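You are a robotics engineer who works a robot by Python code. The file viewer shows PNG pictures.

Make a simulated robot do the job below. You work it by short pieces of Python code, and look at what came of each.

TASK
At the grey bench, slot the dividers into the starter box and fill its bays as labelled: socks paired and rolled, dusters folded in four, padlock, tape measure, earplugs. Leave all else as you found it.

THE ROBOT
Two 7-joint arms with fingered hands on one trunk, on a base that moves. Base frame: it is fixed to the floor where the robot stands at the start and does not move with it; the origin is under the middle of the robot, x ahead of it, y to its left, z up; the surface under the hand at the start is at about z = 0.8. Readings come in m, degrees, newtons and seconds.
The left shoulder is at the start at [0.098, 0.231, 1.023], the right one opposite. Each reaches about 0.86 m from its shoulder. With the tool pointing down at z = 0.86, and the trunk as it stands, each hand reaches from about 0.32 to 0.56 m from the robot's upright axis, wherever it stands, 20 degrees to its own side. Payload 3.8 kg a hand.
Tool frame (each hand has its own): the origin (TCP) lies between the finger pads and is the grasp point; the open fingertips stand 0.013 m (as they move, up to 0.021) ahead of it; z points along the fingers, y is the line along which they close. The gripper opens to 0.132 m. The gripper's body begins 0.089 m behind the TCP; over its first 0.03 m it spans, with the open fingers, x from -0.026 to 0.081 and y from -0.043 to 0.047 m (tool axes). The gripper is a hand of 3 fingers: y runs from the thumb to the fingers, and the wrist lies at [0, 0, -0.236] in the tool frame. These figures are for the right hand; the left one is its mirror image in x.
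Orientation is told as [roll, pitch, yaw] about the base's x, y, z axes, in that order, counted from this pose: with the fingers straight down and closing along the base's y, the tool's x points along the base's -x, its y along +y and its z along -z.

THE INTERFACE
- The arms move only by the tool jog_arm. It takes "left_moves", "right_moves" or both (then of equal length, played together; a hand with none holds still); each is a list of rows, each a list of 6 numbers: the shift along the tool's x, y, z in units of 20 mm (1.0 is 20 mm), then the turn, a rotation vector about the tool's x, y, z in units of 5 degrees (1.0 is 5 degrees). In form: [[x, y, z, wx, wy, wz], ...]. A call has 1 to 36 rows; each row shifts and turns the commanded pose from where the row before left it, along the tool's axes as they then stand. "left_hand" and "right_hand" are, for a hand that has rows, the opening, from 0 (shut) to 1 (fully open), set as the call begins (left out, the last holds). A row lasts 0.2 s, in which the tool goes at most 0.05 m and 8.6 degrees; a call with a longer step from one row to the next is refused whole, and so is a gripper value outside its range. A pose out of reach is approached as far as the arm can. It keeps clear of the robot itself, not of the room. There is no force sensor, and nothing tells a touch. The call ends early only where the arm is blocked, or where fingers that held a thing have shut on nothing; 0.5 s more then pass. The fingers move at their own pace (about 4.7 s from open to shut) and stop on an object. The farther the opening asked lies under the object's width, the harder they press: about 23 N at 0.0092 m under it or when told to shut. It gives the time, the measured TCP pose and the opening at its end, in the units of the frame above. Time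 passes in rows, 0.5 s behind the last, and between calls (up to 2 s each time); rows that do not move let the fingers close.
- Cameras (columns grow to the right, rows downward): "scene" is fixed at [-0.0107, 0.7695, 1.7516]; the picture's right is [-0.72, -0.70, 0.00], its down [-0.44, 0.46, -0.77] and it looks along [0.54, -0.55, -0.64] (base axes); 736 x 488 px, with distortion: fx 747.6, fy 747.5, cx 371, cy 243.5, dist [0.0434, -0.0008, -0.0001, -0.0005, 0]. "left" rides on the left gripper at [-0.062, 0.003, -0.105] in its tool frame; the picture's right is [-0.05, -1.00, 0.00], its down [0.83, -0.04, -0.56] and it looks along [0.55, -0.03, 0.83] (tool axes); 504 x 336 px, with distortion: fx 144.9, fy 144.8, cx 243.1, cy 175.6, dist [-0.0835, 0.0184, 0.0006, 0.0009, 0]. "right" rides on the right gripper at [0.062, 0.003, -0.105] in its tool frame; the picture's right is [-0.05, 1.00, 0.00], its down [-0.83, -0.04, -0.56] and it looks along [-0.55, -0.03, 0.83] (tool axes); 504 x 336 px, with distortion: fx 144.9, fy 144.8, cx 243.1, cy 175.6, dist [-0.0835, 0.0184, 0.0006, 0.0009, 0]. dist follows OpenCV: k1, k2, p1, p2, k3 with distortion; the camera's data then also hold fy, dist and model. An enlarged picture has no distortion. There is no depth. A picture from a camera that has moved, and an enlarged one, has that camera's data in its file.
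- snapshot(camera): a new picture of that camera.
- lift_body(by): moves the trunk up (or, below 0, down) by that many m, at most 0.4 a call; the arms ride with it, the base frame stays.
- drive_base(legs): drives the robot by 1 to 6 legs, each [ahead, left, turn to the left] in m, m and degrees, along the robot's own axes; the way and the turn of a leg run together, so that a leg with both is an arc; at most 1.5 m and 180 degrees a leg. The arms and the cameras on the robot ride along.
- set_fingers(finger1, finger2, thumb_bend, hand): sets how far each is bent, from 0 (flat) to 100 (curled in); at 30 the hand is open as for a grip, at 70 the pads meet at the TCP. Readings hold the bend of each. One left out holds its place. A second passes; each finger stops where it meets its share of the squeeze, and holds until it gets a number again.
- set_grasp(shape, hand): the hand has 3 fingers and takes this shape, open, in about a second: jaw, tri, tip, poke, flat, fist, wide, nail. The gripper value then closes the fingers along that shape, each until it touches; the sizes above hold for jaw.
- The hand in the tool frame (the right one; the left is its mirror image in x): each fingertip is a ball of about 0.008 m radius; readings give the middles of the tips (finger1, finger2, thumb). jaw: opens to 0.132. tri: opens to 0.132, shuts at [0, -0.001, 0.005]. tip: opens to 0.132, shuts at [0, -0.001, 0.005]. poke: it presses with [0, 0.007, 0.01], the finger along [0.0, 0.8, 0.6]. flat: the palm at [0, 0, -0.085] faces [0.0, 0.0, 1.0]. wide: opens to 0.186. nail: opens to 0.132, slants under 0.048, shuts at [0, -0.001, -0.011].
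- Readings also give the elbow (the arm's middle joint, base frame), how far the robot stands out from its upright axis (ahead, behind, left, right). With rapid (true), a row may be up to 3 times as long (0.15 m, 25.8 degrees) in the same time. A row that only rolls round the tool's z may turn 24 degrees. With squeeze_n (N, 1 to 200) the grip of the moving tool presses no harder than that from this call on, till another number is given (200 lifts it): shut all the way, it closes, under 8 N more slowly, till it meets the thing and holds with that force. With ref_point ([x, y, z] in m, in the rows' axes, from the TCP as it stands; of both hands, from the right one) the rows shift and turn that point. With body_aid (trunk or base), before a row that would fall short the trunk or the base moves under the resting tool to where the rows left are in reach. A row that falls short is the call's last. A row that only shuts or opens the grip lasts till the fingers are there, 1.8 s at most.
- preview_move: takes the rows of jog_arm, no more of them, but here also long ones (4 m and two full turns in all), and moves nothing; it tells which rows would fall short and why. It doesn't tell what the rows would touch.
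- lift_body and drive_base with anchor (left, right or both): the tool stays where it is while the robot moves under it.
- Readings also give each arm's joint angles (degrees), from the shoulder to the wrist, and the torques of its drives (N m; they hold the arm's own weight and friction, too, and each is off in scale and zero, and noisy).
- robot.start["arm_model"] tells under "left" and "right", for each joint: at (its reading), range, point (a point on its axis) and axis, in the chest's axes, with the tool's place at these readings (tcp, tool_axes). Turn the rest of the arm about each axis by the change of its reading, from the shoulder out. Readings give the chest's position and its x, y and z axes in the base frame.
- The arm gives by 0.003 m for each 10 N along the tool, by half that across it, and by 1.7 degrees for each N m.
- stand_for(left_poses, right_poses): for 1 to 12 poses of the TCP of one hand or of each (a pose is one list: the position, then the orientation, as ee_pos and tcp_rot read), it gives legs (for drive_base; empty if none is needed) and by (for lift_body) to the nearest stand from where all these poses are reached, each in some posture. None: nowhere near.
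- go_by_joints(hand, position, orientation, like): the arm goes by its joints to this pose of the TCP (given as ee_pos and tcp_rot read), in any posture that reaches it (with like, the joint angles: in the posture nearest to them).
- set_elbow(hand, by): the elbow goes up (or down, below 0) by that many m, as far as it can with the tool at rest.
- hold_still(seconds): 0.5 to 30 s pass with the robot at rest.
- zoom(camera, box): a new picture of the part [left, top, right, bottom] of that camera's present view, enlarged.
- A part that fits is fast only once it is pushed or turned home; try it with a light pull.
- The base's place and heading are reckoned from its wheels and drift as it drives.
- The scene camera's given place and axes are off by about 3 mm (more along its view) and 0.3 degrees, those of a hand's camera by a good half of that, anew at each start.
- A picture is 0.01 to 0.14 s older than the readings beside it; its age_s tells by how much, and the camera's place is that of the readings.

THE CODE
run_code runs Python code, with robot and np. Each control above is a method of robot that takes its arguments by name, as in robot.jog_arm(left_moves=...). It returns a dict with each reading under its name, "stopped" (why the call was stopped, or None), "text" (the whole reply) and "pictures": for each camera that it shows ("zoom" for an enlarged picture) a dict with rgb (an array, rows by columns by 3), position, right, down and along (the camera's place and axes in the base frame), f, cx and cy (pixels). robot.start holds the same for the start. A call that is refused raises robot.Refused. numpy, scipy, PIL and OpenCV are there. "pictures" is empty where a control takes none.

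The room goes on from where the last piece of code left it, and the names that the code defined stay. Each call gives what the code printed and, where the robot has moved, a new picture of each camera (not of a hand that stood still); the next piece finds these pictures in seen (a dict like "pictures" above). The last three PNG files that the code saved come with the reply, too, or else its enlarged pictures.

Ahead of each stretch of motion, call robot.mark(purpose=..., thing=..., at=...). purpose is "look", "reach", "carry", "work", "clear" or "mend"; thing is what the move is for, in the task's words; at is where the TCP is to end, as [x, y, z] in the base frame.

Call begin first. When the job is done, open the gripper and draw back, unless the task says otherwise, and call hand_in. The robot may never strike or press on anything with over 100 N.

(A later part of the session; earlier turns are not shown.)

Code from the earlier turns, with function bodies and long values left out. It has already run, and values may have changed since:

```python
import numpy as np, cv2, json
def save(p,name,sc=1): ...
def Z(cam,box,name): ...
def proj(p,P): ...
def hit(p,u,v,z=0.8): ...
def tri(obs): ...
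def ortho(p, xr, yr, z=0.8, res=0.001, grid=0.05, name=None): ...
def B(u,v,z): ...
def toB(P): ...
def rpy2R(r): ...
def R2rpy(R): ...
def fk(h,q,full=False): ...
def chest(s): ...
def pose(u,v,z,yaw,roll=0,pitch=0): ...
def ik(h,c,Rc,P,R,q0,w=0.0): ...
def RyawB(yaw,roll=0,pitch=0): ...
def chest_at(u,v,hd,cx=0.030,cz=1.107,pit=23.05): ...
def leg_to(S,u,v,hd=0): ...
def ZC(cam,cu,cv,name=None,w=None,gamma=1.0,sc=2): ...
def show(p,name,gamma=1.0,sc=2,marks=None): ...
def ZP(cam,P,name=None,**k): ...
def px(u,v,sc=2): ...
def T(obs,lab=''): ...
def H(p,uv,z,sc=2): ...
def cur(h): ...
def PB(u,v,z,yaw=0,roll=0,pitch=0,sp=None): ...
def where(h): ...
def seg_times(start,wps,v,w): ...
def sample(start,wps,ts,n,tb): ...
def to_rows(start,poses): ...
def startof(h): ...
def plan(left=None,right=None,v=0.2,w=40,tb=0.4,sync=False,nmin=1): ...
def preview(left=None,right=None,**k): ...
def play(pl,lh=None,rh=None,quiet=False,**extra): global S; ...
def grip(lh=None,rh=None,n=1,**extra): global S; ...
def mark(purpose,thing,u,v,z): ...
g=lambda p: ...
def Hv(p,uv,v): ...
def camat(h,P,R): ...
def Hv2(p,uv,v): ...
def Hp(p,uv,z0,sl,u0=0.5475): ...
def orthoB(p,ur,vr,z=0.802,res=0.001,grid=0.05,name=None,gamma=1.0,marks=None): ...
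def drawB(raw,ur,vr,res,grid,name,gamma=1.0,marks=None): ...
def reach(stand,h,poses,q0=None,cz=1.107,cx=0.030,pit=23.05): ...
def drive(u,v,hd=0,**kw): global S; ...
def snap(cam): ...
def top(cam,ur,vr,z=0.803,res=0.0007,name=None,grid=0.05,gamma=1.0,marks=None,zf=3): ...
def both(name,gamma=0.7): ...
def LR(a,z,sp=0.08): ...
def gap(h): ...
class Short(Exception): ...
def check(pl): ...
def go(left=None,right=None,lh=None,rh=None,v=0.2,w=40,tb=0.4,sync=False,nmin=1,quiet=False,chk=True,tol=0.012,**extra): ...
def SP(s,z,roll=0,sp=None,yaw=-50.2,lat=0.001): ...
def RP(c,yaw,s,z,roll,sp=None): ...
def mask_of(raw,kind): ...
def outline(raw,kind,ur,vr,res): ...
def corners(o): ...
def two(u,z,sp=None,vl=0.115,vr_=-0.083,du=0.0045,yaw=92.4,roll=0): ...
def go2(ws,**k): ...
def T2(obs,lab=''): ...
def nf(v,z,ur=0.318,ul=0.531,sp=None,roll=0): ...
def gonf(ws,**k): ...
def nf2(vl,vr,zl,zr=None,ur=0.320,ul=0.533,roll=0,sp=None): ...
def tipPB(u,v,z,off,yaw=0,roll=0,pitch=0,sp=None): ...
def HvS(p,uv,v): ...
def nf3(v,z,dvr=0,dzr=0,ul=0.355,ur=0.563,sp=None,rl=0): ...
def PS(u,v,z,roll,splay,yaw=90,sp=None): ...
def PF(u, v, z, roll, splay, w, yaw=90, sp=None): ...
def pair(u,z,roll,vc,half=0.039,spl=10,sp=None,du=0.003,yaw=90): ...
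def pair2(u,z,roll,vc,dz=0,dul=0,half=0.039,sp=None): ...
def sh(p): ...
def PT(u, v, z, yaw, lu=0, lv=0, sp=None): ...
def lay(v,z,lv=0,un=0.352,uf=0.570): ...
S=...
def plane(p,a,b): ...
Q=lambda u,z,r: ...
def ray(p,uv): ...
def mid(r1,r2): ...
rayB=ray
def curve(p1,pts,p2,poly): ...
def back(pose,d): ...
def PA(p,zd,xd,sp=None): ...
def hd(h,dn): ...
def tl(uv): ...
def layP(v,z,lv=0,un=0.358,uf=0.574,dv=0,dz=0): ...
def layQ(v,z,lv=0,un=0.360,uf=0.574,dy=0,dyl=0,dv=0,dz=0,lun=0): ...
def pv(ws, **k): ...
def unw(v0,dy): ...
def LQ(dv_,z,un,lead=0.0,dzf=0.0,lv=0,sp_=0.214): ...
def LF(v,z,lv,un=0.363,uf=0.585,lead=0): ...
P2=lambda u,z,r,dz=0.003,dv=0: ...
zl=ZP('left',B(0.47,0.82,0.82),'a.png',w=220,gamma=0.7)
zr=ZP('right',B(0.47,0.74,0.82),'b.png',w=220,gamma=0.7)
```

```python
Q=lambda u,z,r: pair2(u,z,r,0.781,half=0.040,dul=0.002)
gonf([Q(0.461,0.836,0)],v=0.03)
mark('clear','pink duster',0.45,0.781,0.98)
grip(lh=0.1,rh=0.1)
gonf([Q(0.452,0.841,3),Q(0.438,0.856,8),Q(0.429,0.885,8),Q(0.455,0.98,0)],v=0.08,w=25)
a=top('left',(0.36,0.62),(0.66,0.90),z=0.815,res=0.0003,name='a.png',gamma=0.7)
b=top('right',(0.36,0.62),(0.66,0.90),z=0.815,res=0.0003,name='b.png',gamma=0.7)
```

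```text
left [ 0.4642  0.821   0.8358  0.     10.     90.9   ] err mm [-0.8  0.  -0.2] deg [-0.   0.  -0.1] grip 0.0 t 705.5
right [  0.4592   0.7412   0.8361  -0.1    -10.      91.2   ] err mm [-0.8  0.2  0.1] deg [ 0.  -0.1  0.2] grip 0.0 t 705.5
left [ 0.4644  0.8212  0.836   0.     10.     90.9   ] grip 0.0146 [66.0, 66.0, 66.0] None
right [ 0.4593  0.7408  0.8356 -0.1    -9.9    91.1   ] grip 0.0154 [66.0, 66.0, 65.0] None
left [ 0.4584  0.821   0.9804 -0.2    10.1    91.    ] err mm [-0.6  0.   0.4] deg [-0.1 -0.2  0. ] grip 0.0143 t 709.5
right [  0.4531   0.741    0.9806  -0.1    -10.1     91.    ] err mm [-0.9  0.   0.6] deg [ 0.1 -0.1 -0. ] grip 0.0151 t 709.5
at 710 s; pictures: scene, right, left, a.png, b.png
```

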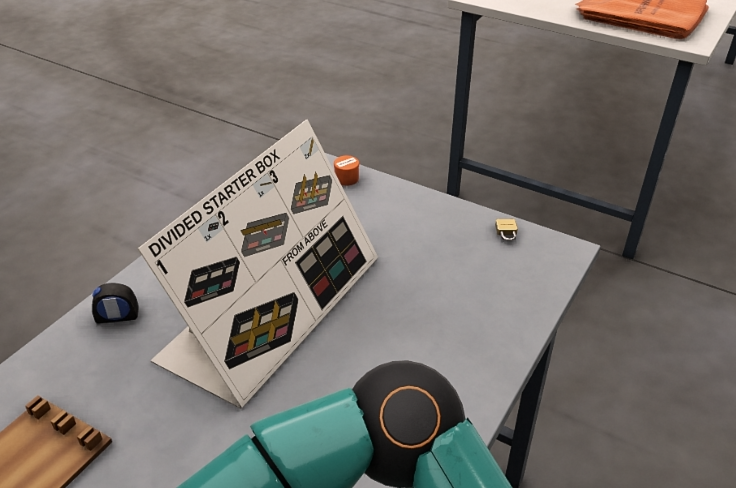

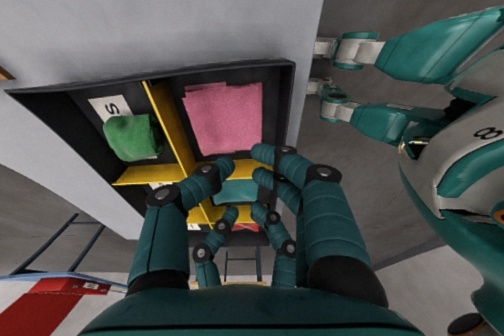

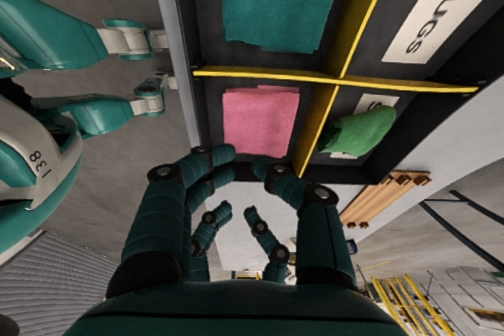

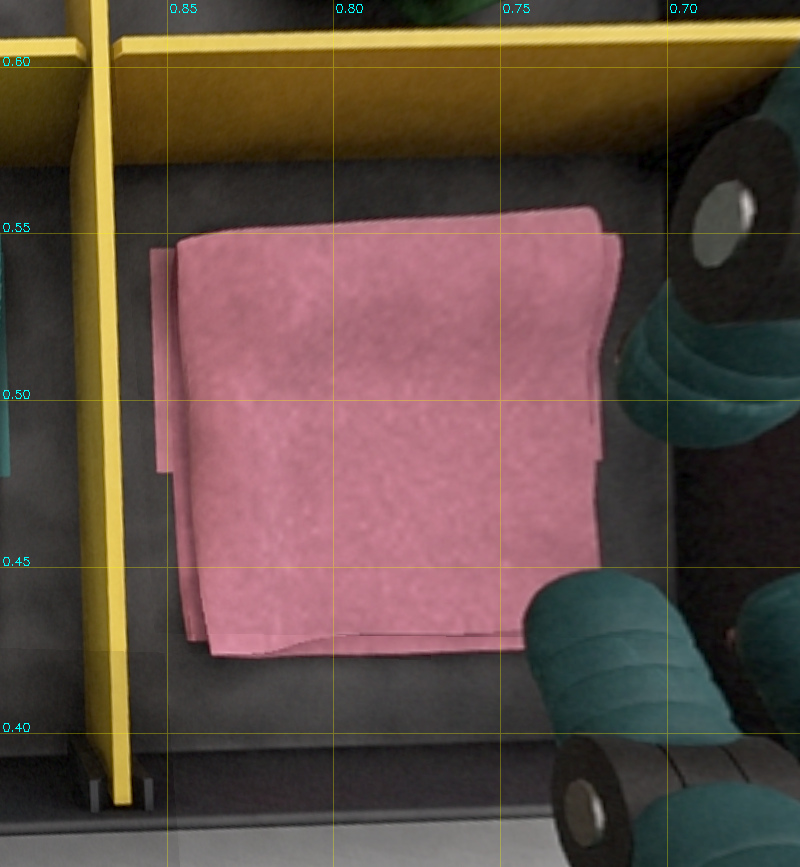

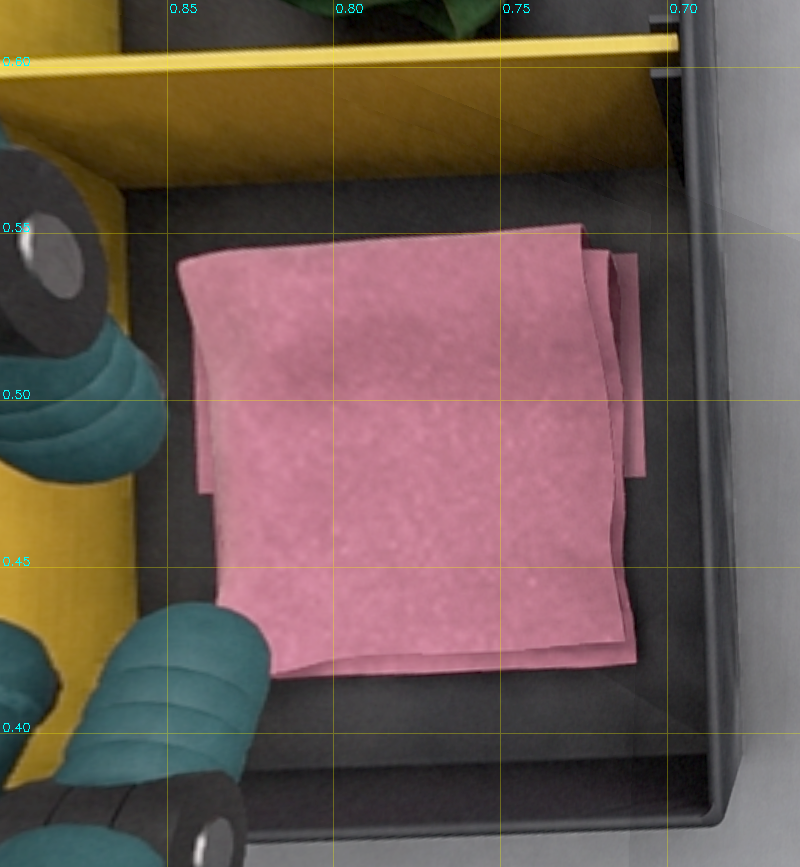

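```python
zp=ZP('scene',B(0.545,-0.40,0.81),'a.png',w=60,gamma=0.8)
zj=ZP('scene',B(0.92,-0.40,0.82),'b.png',w=70,gamma=0.8)
zt=ZP('scene',B(1.035,0.18,0.83),'c.png',w=110,gamma=0.55)
```

```text
at 710 s; pictures: a.png, b.png, c.png
```

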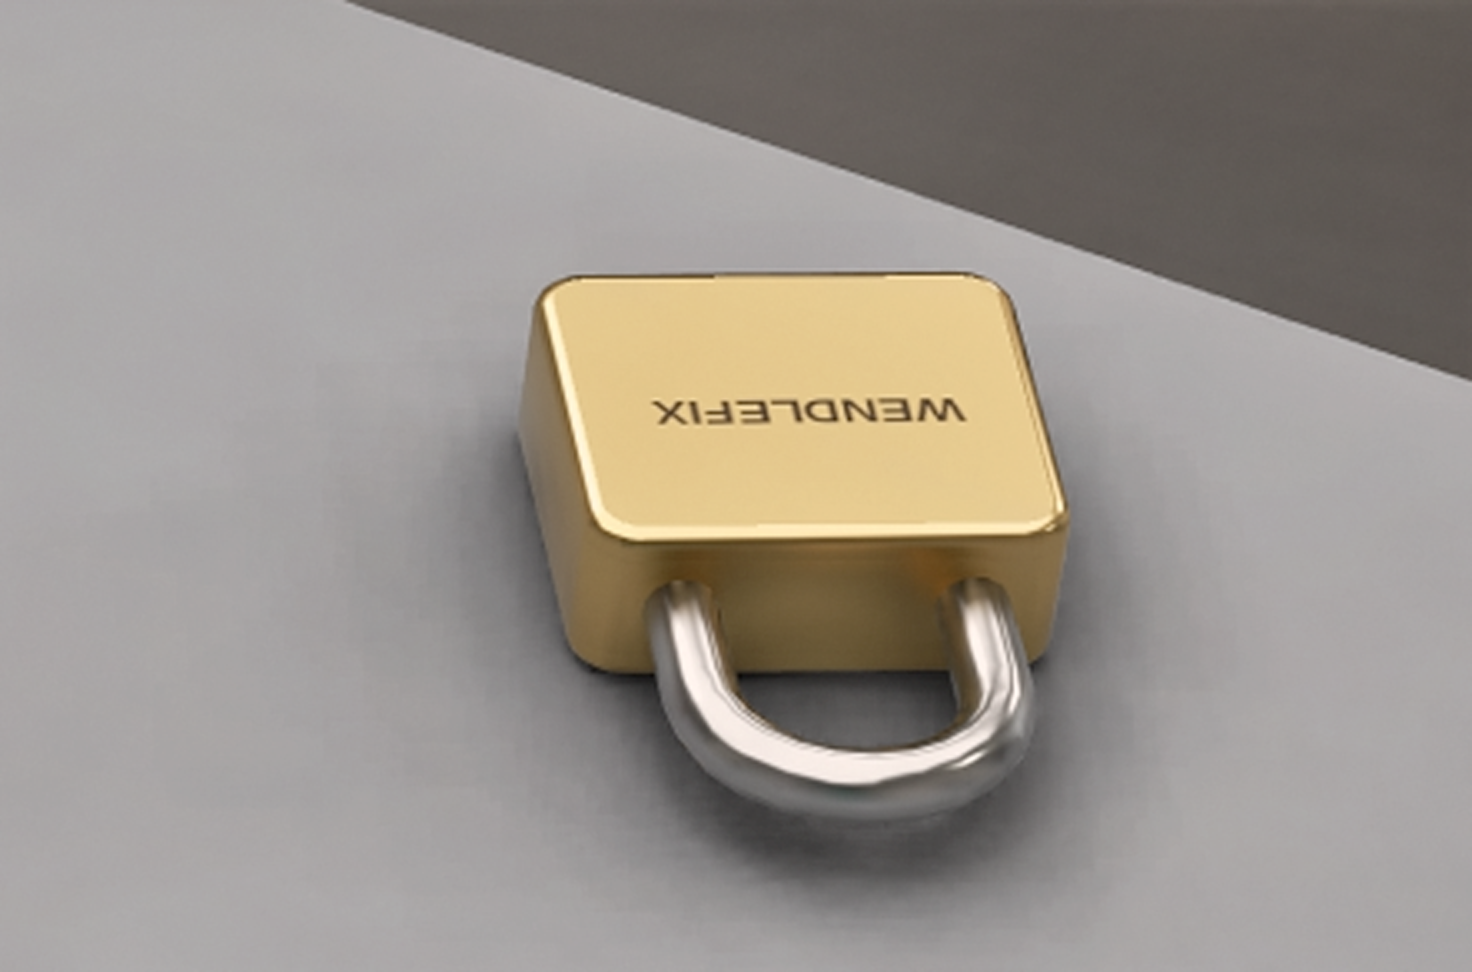

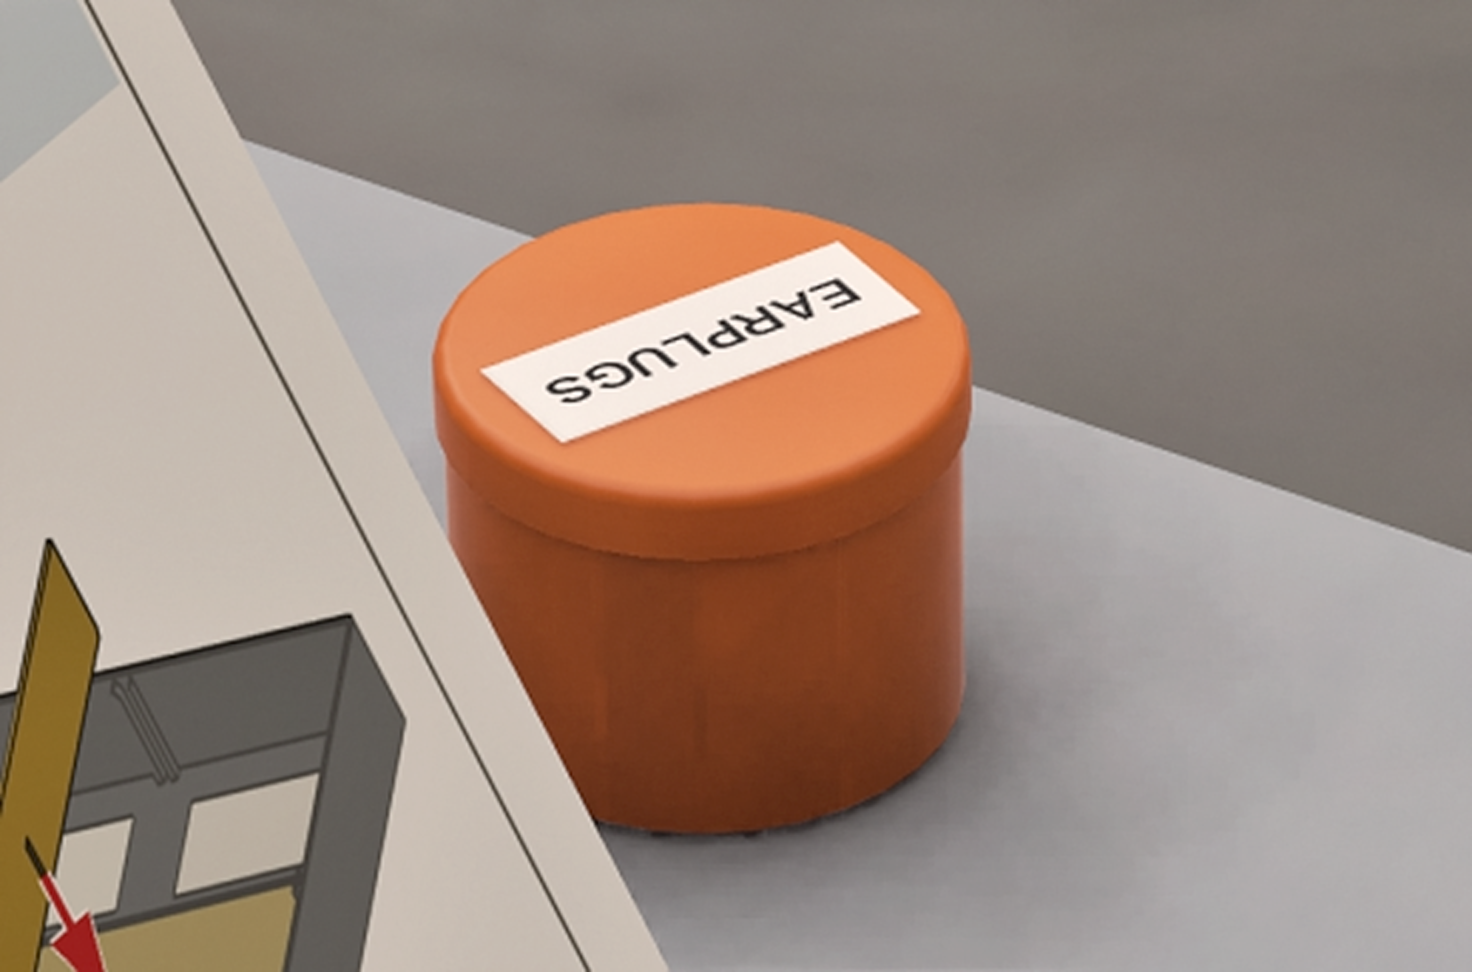

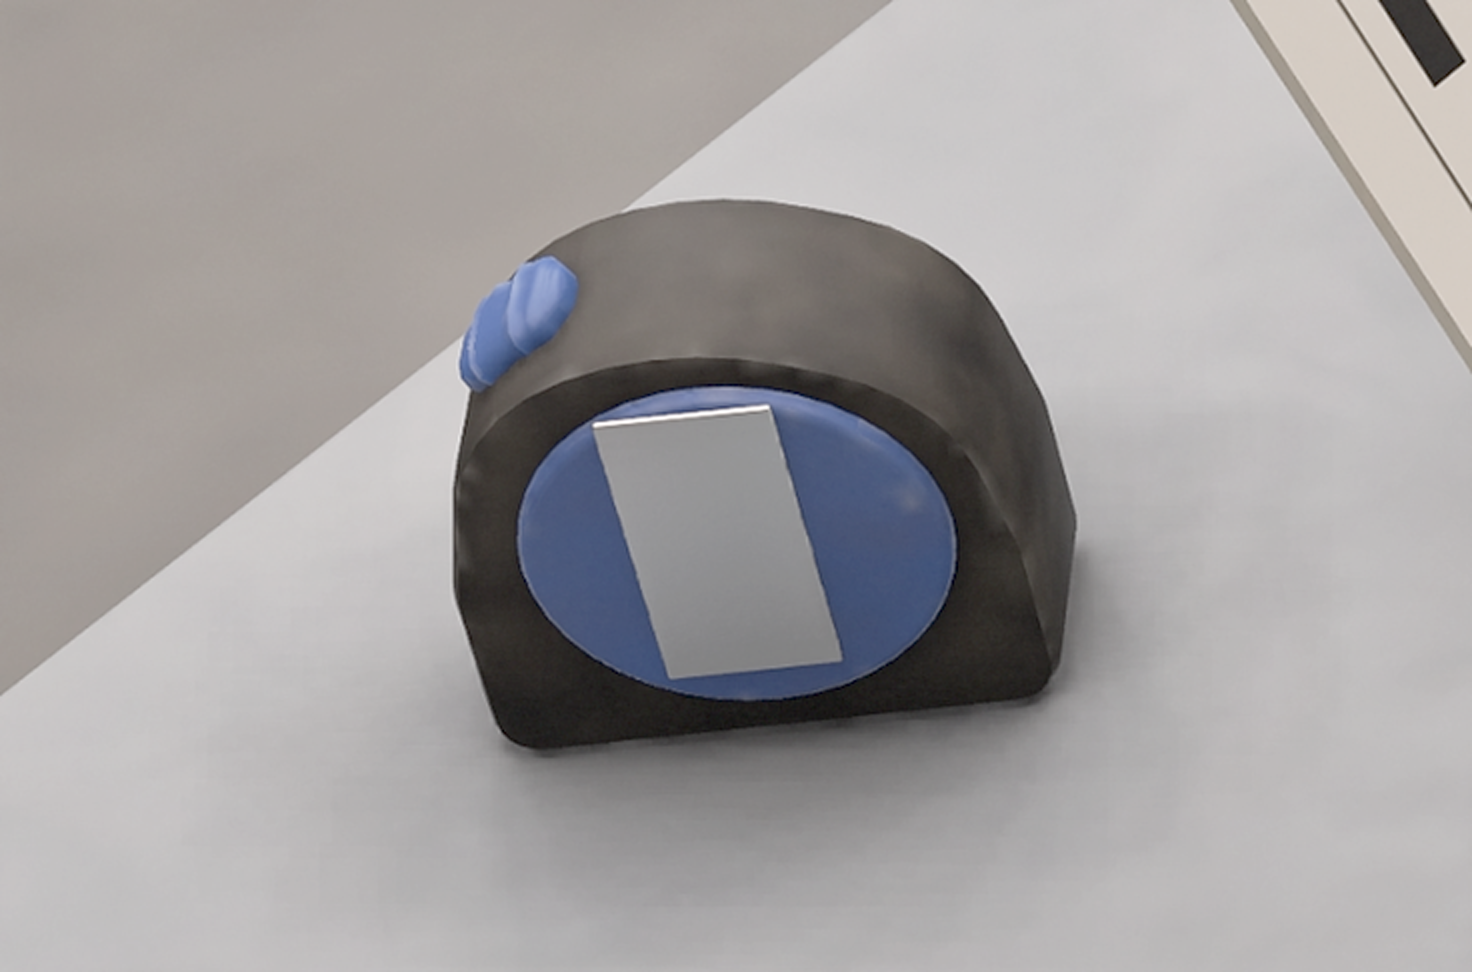

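```python
def zat(p,uv,xy):
    c,d=rayB(p,uv); t=np.dot(np.array(xy)-c[:2],d[:2])/np.dot(d[:2],d[:2]); return c+t*d
zp_,zj_,zt_=sh(zp),sh(zj),sh(zt)
a,b=H(zp_,(578,674),0.8),H(zp_,(1050,667),0.8); print('padlock front bottom',a,b,np.linalg.norm(a-b))
h=zat(zp_,(833,537),((a+b)/2)[:2]); print('top',h)
cs=[H(zp_,q,h[2]) for q in [(598,540),(1068,533),(1003,271),(533,275)]]; print(np.round(cs,4),np.mean(cs,0),np.degrees(np.arctan2(*(cs[0]-cs[1])[1::-1])),np.linalg.norm(cs[0]-cs[3]))
print('shackle',H(zp_,(865,790),0.809))
f=H(zj_,(705,832),0.8); c,d=rayB(zj_,(705,600)); dist=np.linalg.norm(f-c); dia=518/2/zj_['f']*dist; cen=f+np.r_[d[:2]/np.linalg.norm(d[:2]),0]*dia/2
print('jar',cen,dia,zat(zj_,(703,350),cen[:2]))
a,b,c_=H(zt_,(508,752),0.8),H(zt_,(1052,699),0.8),H(zt_,(1080,528),0.8); print('tape',a,b,c_,np.linalg.norm(a-b),np.linalg.norm(b-c_),np.degrees(np.arctan2(*(a-b)[1::-1])))
print(zat(zt_,(700,357),((a+b)/2)[:2]),zat(zt_,(737,542),((a+b)/2)[:2]))
p=sh(snap('scene'))
print('card top left',[H(p,(276,496),z_) for z_ in(1.0,1.05)],'bottom left',H(p,(484,814),0.8),'foot',H(p,(303,721),0.8),H(p,(380,657),0.8))
print(zat(p,(276,496),H(p,(484,814),0.8)[:2]+np.array([0.15,0])), HvS(p,(276,496),H(p,(484,814),0.8)[1]))
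print('far edge',H(p,(0,722),0.8),H(p,(270,520),0.8))
```

```text
padlock front bottom [ 0.557  -0.3719  0.8   ] [ 0.5242 -0.393   0.8   ] 0.038963297973484426
top [ 0.5406 -0.3824  0.814 ]
[[ 0.5569 -0.3721  0.814 ]
 [ 0.5244 -0.3929  0.814 ]
 [ 0.5428 -0.4227  0.814 ]
 [ 0.576  -0.4019  0.814 ]] [ 0.55   -0.3974  0.814 ] 32.73282556422678 0.03540075153529153
shackle [ 0.5273 -0.3595  0.809 ]
jar [ 0.9271 -0.382   0.8   ] 0.05440975218371146 [ 0.9262 -0.3825  0.8421]
tape [1.0589 0.2245 0.8   ] [1.0052 0.1805 0.8   ] [1.0252 0.1553 0.8   ] 0.06934553721120651 0.03217552231918235 39.37872458467782
[1.03   0.1995 0.8648] [1.0313 0.2013 0.8329]
card top left [array([0.9409, 0.1885, 1.    ]), array([0.8891, 0.2269, 1.05  ])] bottom left [0.7254 0.2345 0.8   ] foot [0.9159 0.2369 0.8   ] [0.9113 0.1479 0.8   ]
[0.8767 0.2362 1.062 ] [0.879  0.2345 1.0598]
far edge [1.1291 0.3661 0.8   ] [1.1265 0.0643 0.8   ]
at 710 s; pictures: none, as the robot has not moved
```

```python
st=(0.21,-0.30,0)
print(reach(st,'left',[PT(0.55,-0.397,0.90,123),PT(0.55,-0.397,0.815,123)]))
print(reach(st,'right',[PT(0.90,-0.382,0.92,10,lu=14),PT(0.927,-0.382,0.824,10,lu=14)]))
mark('reach','padlock',0.55,-0.397,0.815)
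drive(0.21,-0.30)
print(where('left'),where('right'))
zr=ZP('right',B(0.55,-0.397,0.81),'a.png',w=84,gamma=0.8)
zl=ZP('left',B(0.927,-0.382,0.82),'b.png',w=84,gamma=0.8)
zl2=ZP('left',B(0.725,-0.19,0.80),'c.png',w=84,gamma=0.8)
```

```text
[(0, 0, [147, 23, -106, 105, 120, -56, -51]), (0, 0, [140, 17, -113, 104, 111, -48, -45])]
[(0, 0, [129, 34, -113, 55, 116, -65, -59]), (0, 0, [117, 25, -112, 37, 116, -61, -66])]
base [ 0.1932 -0.2317] -0.1 stopped in leg 1: the robot was blocked (the scanner: something stands in the base's way); the commanded pose is now the measured one t 722.6
[ 0.6657 -0.2017  0.9798 -0.1    10.1    90.4   ] [  0.6597  -0.2819   0.9801  -0.1    -10.1     90.4   ]
at 723 s; pictures: scene, right, left, a.png, b.png, c.png
```

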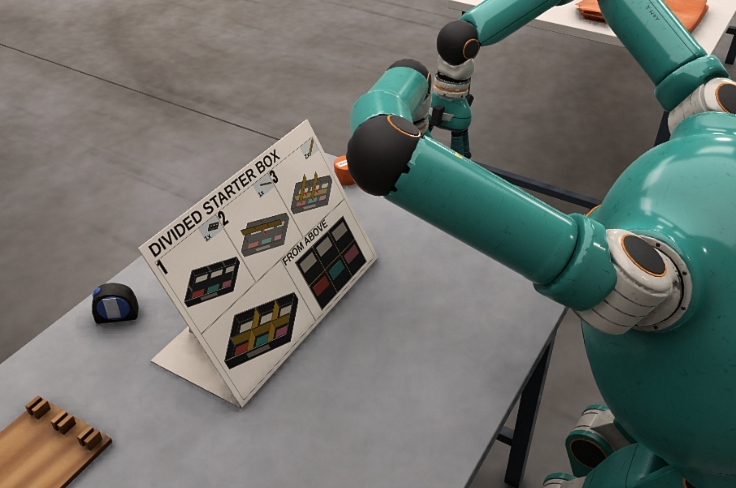

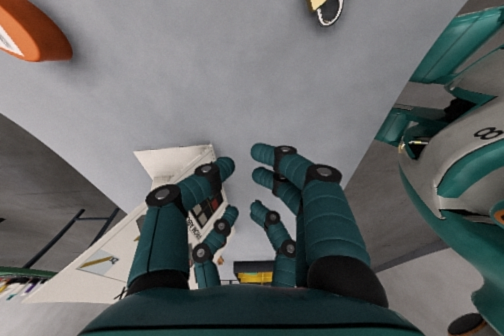

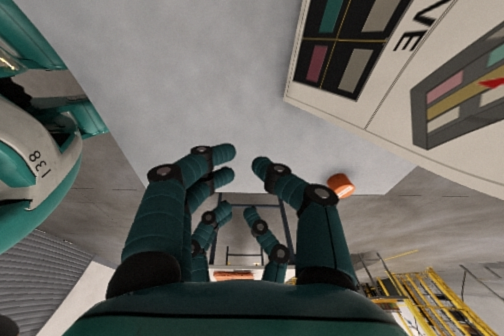

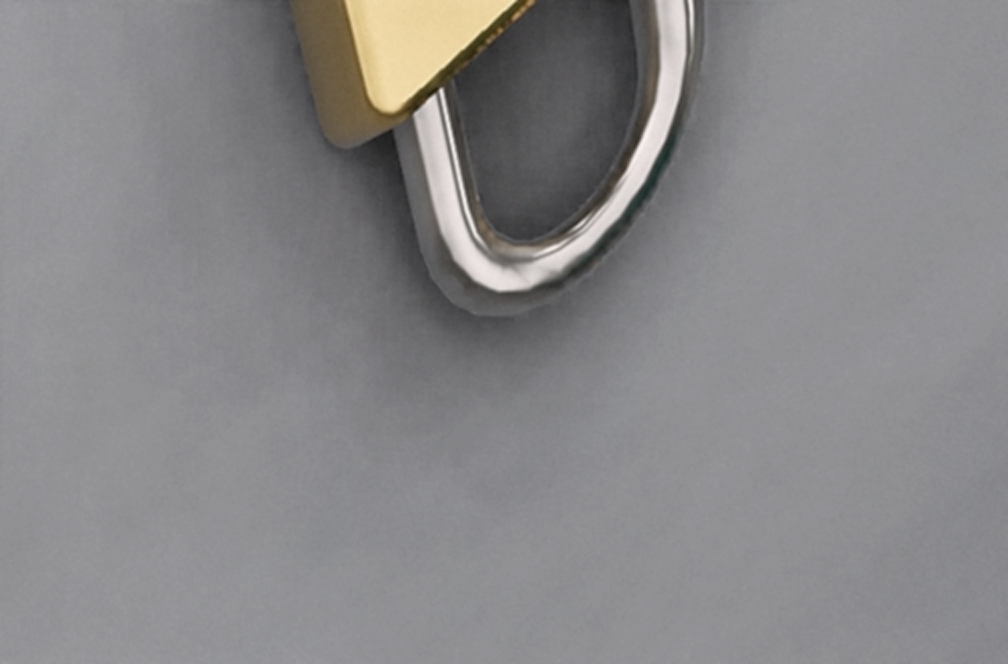

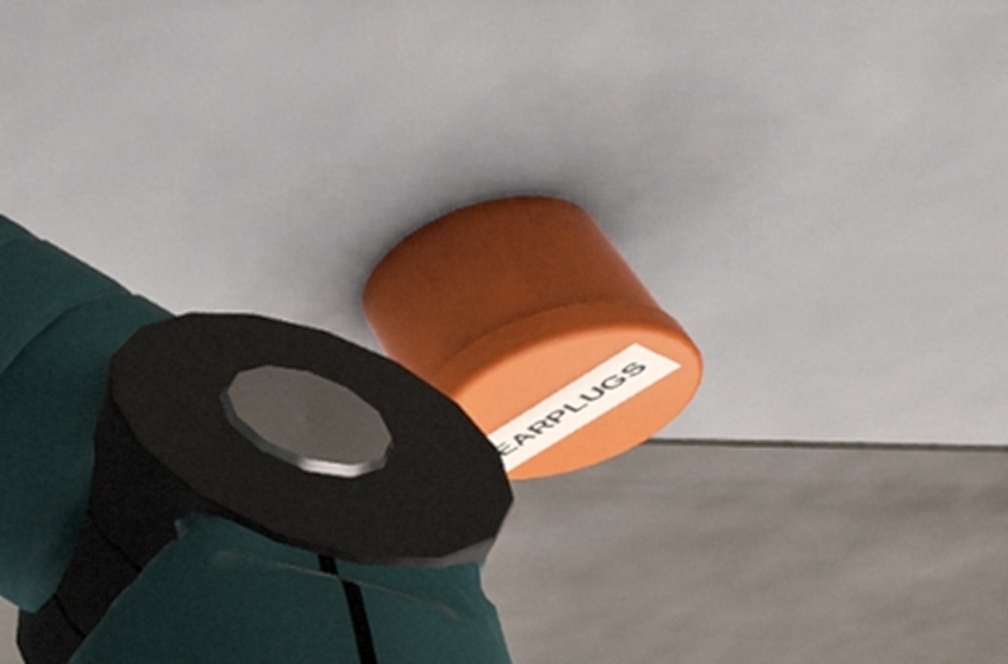

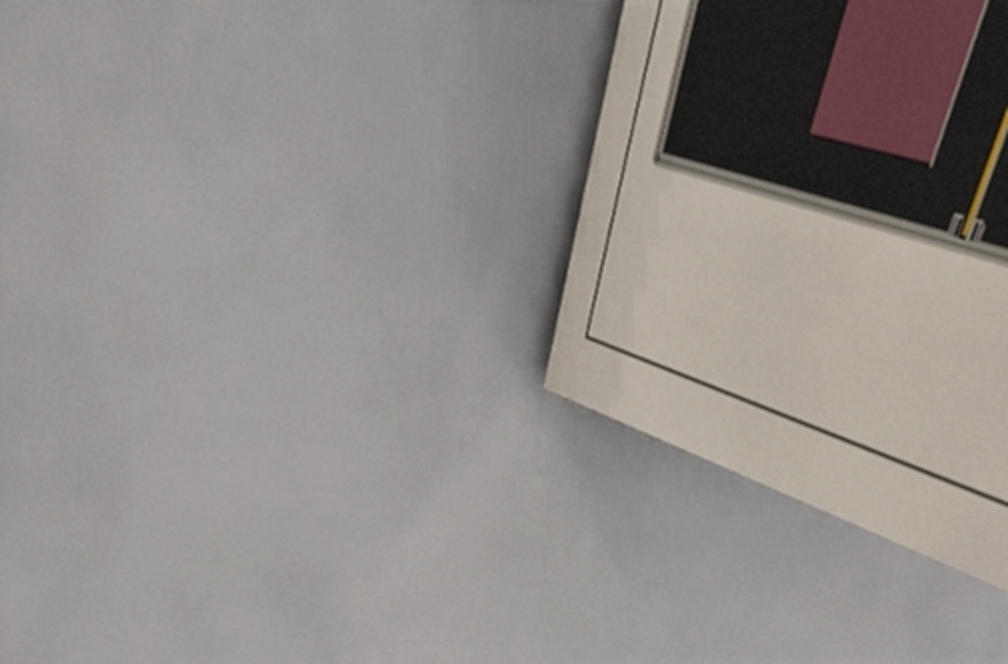

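```python
cc=H(zl2,(545,386),0.803); print(cc, 'lid',H(zl,(570,408),0.842),'padlock corner',H(zr,(385,113),0.814))
DR=np.round((cc-np.array([0.7221,-0.1979,0.803]))[:2],4); print(DR)
d0=np.array([DR[0]-0.0044,DR[1]-0.0129]); pad=np.array([0.55,-0.3974])+d0; jar=np.array([0.9267,-0.382])+d0; print(pad,jar)
Lw=[PT(0.62,-0.24,0.96,100,lv=8),PT(pad[0],pad[1]+0.01,0.885,123)]
Rw=[PT(0.78,-0.37,0.97,55,lu=10,lv=-6),PT(jar[0]-0.02,jar[1],0.905,10,lu=16)]
preview(left=Lw+[PT(*pad,0.815,123)],right=Rw+[PT(*jar,0.824,10,lu=16)],sync=True)
```

```text
[ 0.7342 -0.1935  0.803 ] lid [ 0.9346 -0.3837  0.842 ] padlock corner [ 0.5645 -0.3915  0.814 ]
[0.0121 0.0044]
[ 0.5577 -0.4059] [ 0.9344 -0.3905]
15 every row is in reach
left fingertips at the last pose, as now bent (base frame): [[0.615, -0.275, 0.81], [0.631, -0.293, 0.81], [0.644, -0.262, 0.811]]
right fingertips at the last pose, as now bent (base frame): [[0.983, -0.167, 0.815], [1.004, -0.157, 0.822], [1.004, -0.19, 0.821]]
at 723 s; pictures: scene
```

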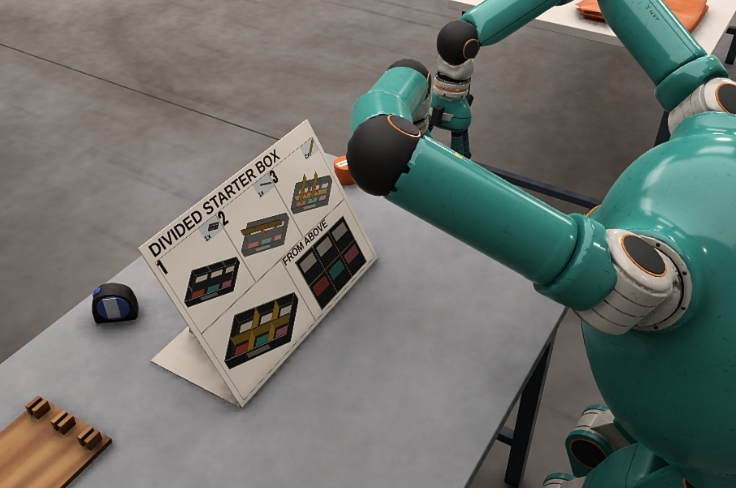

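```python
mark('reach','padlock',pad[0],pad[1],0.815)
go(left=[PT(0.62,-0.27,0.95,103,lv=8),PT(pad[0],pad[1]+0.004,0.868,123)],right=[PT(0.70,-0.46,0.98,60,lu=6,lv=-8),PT(0.77,-0.56,0.97,30,lu=12,lv=-8)],sync=True,v=0.18,lh=0.48,rh=0.66)
a=top('left',(0.50,0.62),(-0.47,-0.33),z=0.814,res=0.00015,name='a.png',gamma=0.8,grid=0.01)
```

```text
left [  0.5572  -0.4016   0.8681  -0.2      0.     122.9   ] err mm [-0.5  0.3  0.1] deg [ 0.1 -0.2 -0.1] grip 0.0624 t 725.5
right [  0.7697  -0.56     0.9702   0.8    -14.2     30.7   ] err mm [-0.3 -0.   0.2] deg [-0.1  0.1 -0. ] grip 0.0867 t 725.5
at 725 s; pictures: scene, right, left, a.png
```

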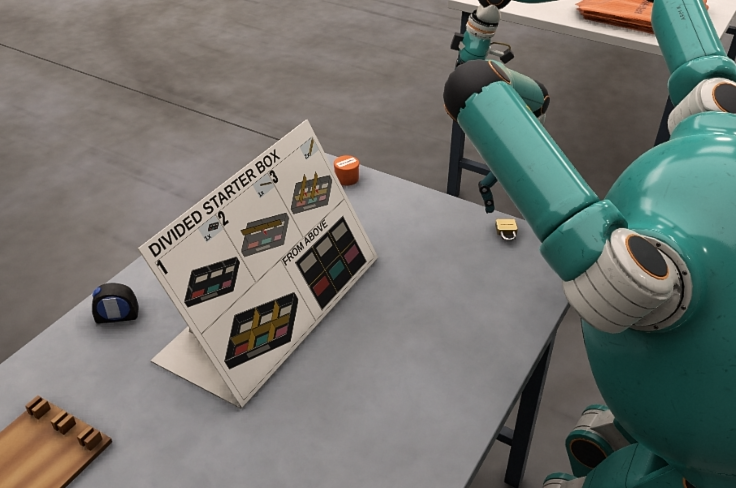

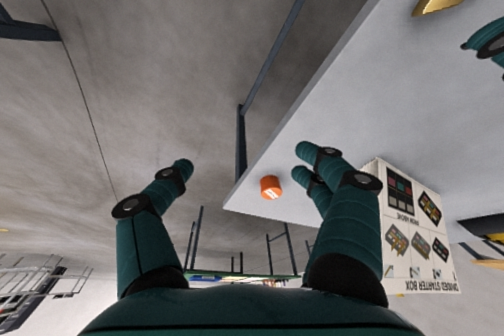

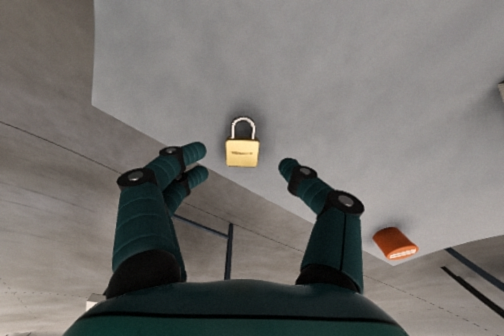

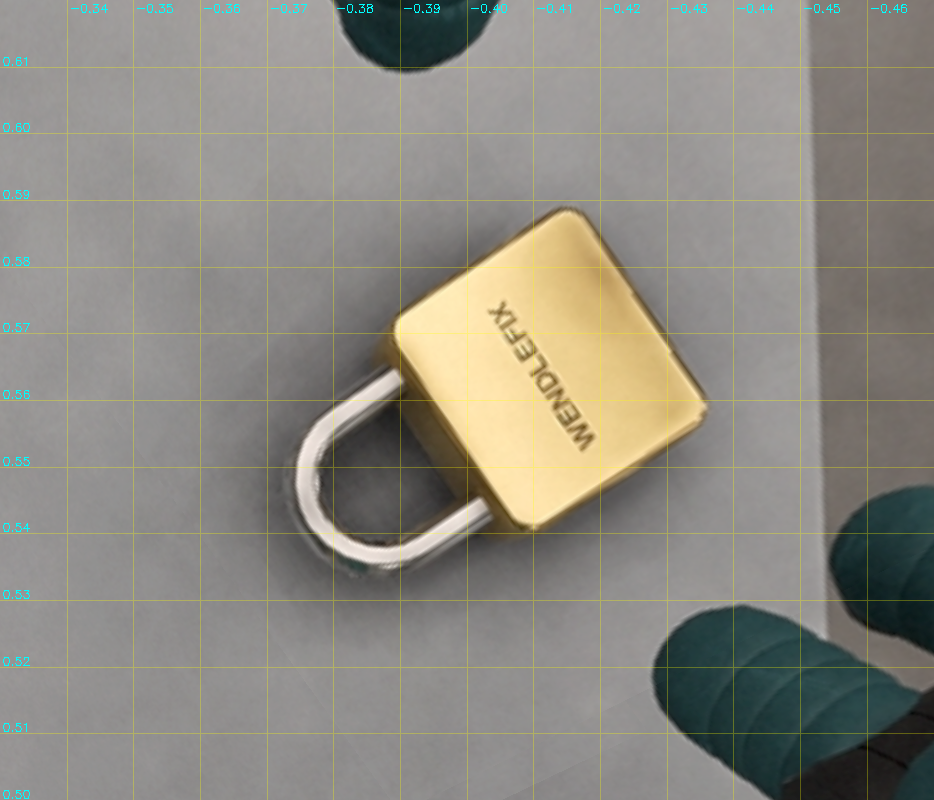

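```python
pad=np.array([0.564,-0.4117])
go(left=[PT(*pad,0.835,123),PT(*pad,0.8145,123,sp=0.05)],v=0.08,tb=0.2,lh=0.42)
grip(lh=0.2)
pl=ZP('left',B(*pad,0.812),'a.png',w=170,gamma=0.8)
print(S['left_fingertips'])
```

```text
left [  0.5637  -0.4118   0.8146  -0.2      0.     122.8   ] err mm [-0.3 -0.1  0.1] deg [ 0.1 -0.2 -0.2] grip 0.0556 t 727.0
left [  0.564   -0.4117   0.8144  -0.2      0.     122.8   ] grip 0.0367 [59.0, 60.0, 59.0] None
[[-0.0121, 0.0264, 0.0052], [0.012, 0.025, 0.0057], [0.0003, -0.0259, 0.0028]]
at 728 s; pictures: scene, left, a.png
```

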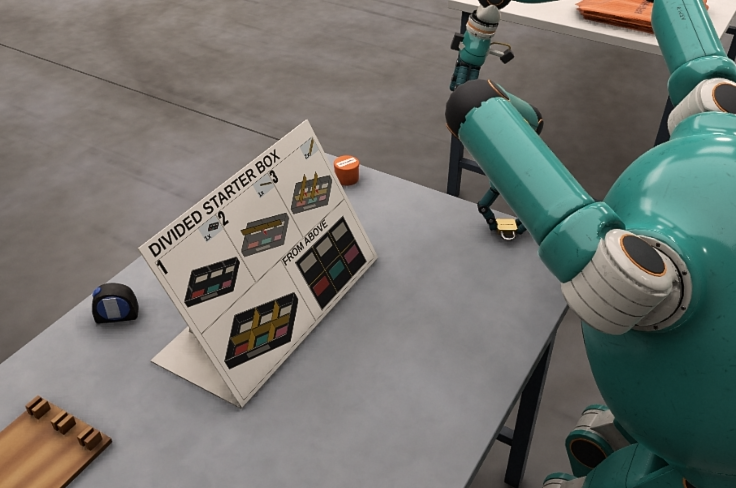

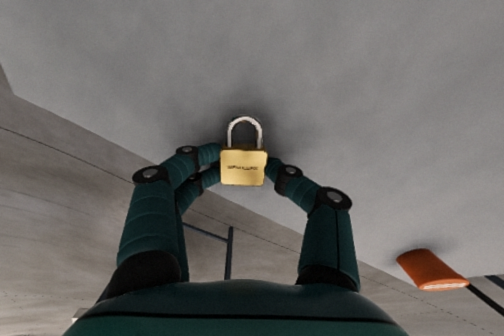

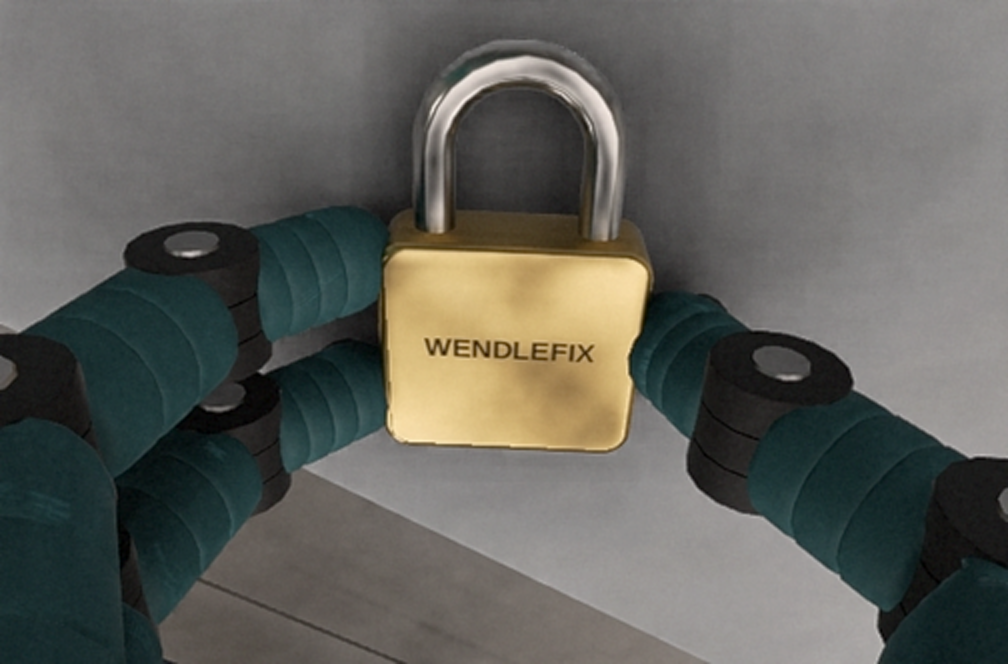

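```python
mark('carry','padlock',0.64,-0.10,0.96)
go(left=[PT(*pad,0.85,123)],v=0.08,tb=0.2)
print(S['left_gripper_width']); assert S['left_gripper_width']>0.03
jar=np.array([0.9267,-0.382])+(np.array([0.5645,-0.4125])-np.array([0.55,-0.3974]))*np.array([0.8,0.6]); print(jar)
mark('reach','earplugs',jar[0],jar[1],0.824)
go(left=[PT(0.585,-0.29,0.93,108),PT(0.63,-0.10,0.96,90)],right=[PT(0.84,-0.50,0.95,20,lu=14,lv=-5),PT(jar[0]-0.018,jar[1],0.895,10,lu=17)],sync=True,v=0.18)
print(S['left_gripper_width'])
a=top('right',(0.87,1.0),(-0.46,-0.32),z=0.842,res=0.00015,name='a.png',gamma=0.8,grid=0.01)
```

```text
left [  0.5644  -0.4117   0.8504  -0.2      0.     122.9   ] err mm [0.4 0.  0.4] deg [ 0.1 -0.2 -0.1] grip 0.0367 t 729.4
0.0367
[ 0.9383 -0.3911]
left [ 0.6302 -0.0999  0.9602  0.3    -0.1    89.9   ] err mm [0.2 0.1 0.2] deg [ 0.1  0.3 -0.1] grip 0.0365 t 732.2
right [  0.9201  -0.3904   0.895   -2.9    -16.6     10.6   ] err mm [-0.2  0.6  0. ] deg [0.1 0.2 0.2] grip 0.0867 t 732.2
0.0365
at 732 s; pictures: scene, right, left, a.png
```

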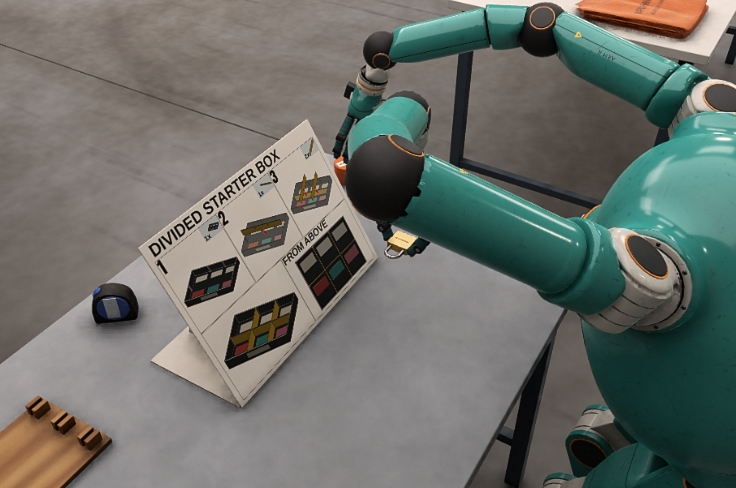

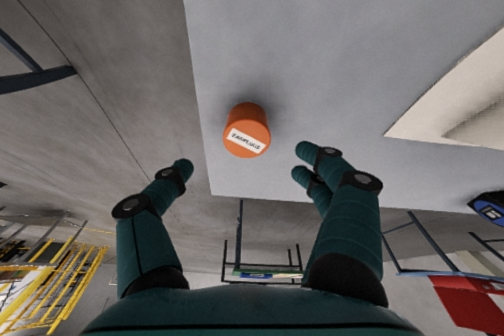

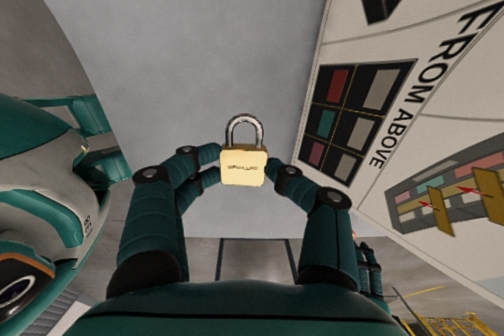

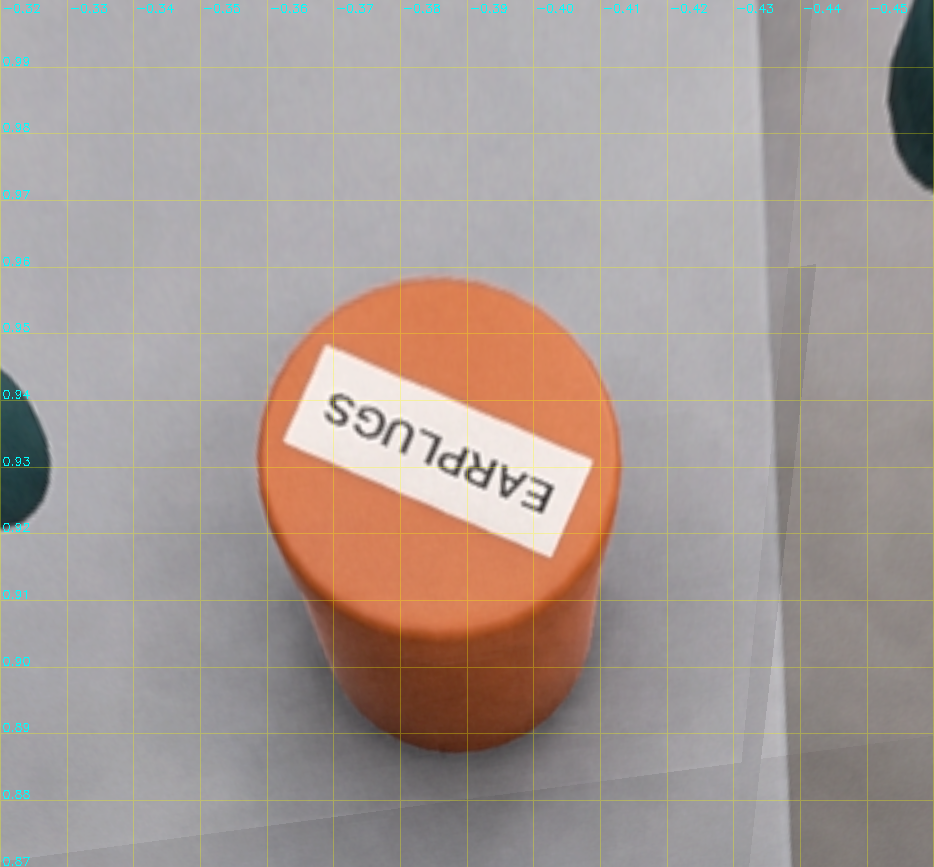

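```python
jar=np.array([0.9305,-0.386])
go(right=[PT(jar[0]-0.005,jar[1],0.85,10,lu=16),PT(*jar,0.824,10,lu=16,sp=0.06)],v=0.1,tb=0.2,rh=0.58)
grip(rh=0.33)
print(S['right_fingertips'])
pr=ZP('right',B(*jar,0.83),'a.png',w=200,gamma=0.8)
```

```text
right [  0.9306  -0.3854   0.8237  -3.     -16.1     10.7   ] err mm [ 0.1  0.6 -0.3] deg [-0.1 -0.4  0.3] grip 0.0759 t 733.7
right [  0.9309  -0.3858   0.8245  -3.     -16.1     10.7   ] grip 0.0483 [56.0, 55.0, 56.0] None
[[0.0118, 0.0326, 0.0049], [-0.0127, 0.0333, 0.0045], [0.0005, -0.0325, 0.0042]]
at 735 s; pictures: scene, right, a.png
```

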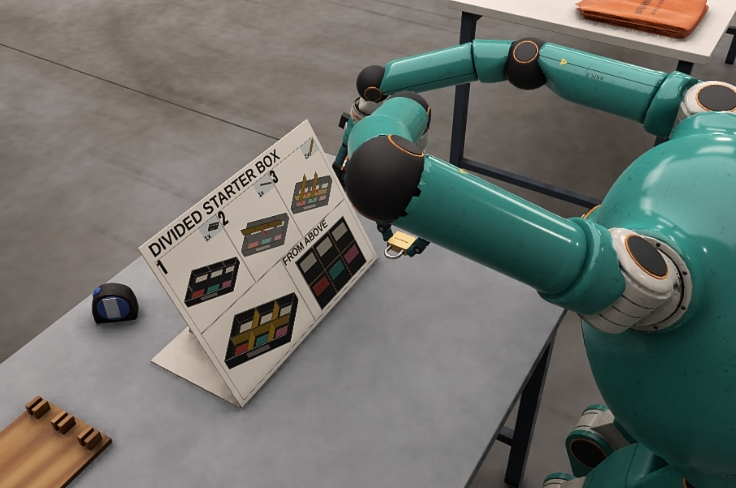

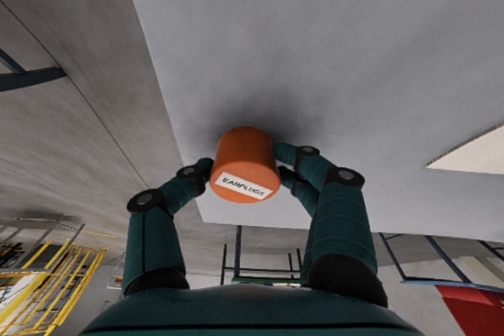

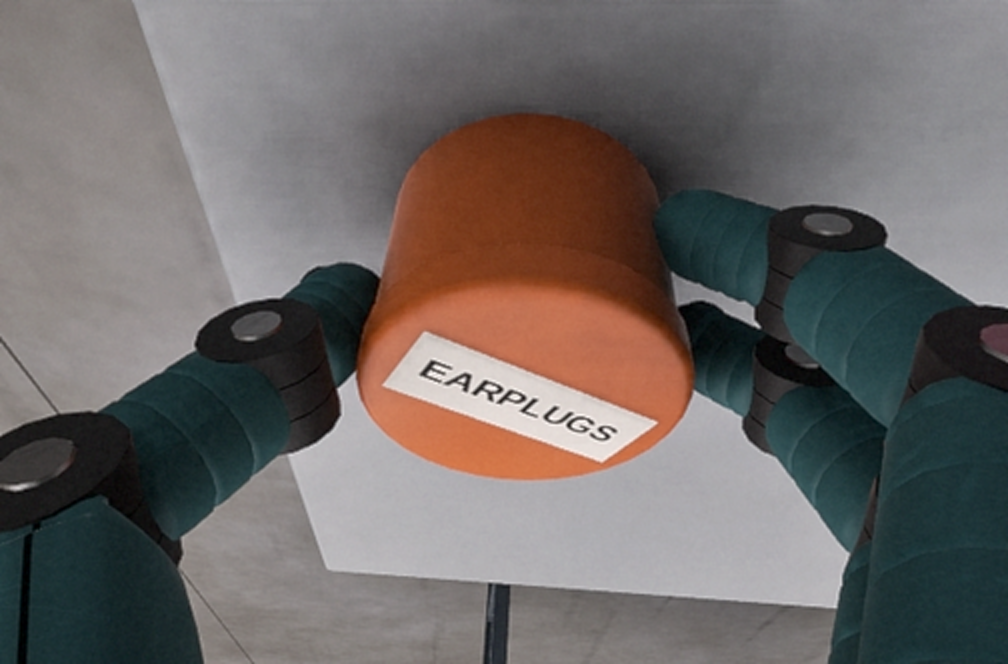

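```python
mark('carry','earplugs',0.64,-0.50,0.97)
go(right=[PT(jar[0]-0.005,jar[1],0.865,10,lu=16,sp=0.1),PT(0.80,-0.44,0.95,10,lu=16),PT(0.655,-0.49,0.97,10,lu=16)],v=0.2)
print(S['right_gripper_width'],S['left_gripper_width']); assert S['right_gripper_width']>0.046
mark('carry','padlock',0.66,1.195,0.82)
drive(0.10,1.05)
print(where('left'),where('right'),S['right_gripper_width'],S['left_gripper_width'])
a=top('left',(0.50,0.80),(0.98,1.30),z=0.865,res=0.0004,name='a.png',gamma=0.7)
```

```text
right [  0.6547  -0.49     0.9698  -2.8    -15.7     10.3   ] err mm [-0.3 -0.  -0.2] deg [ 0.   0.1 -0.1] grip 0.0483 t 738.1
0.0483 0.0359
base [0.1032 1.0524] -0.5 None t 749.4
[ 0.5427  1.1858  0.96    0.2    -0.1    89.7   ] [  0.5662   0.7955   0.9699  -2.8    -15.6     10.1   ] 0.0481 0.0359
at 749 s; pictures: scene, right, left, a.png
```

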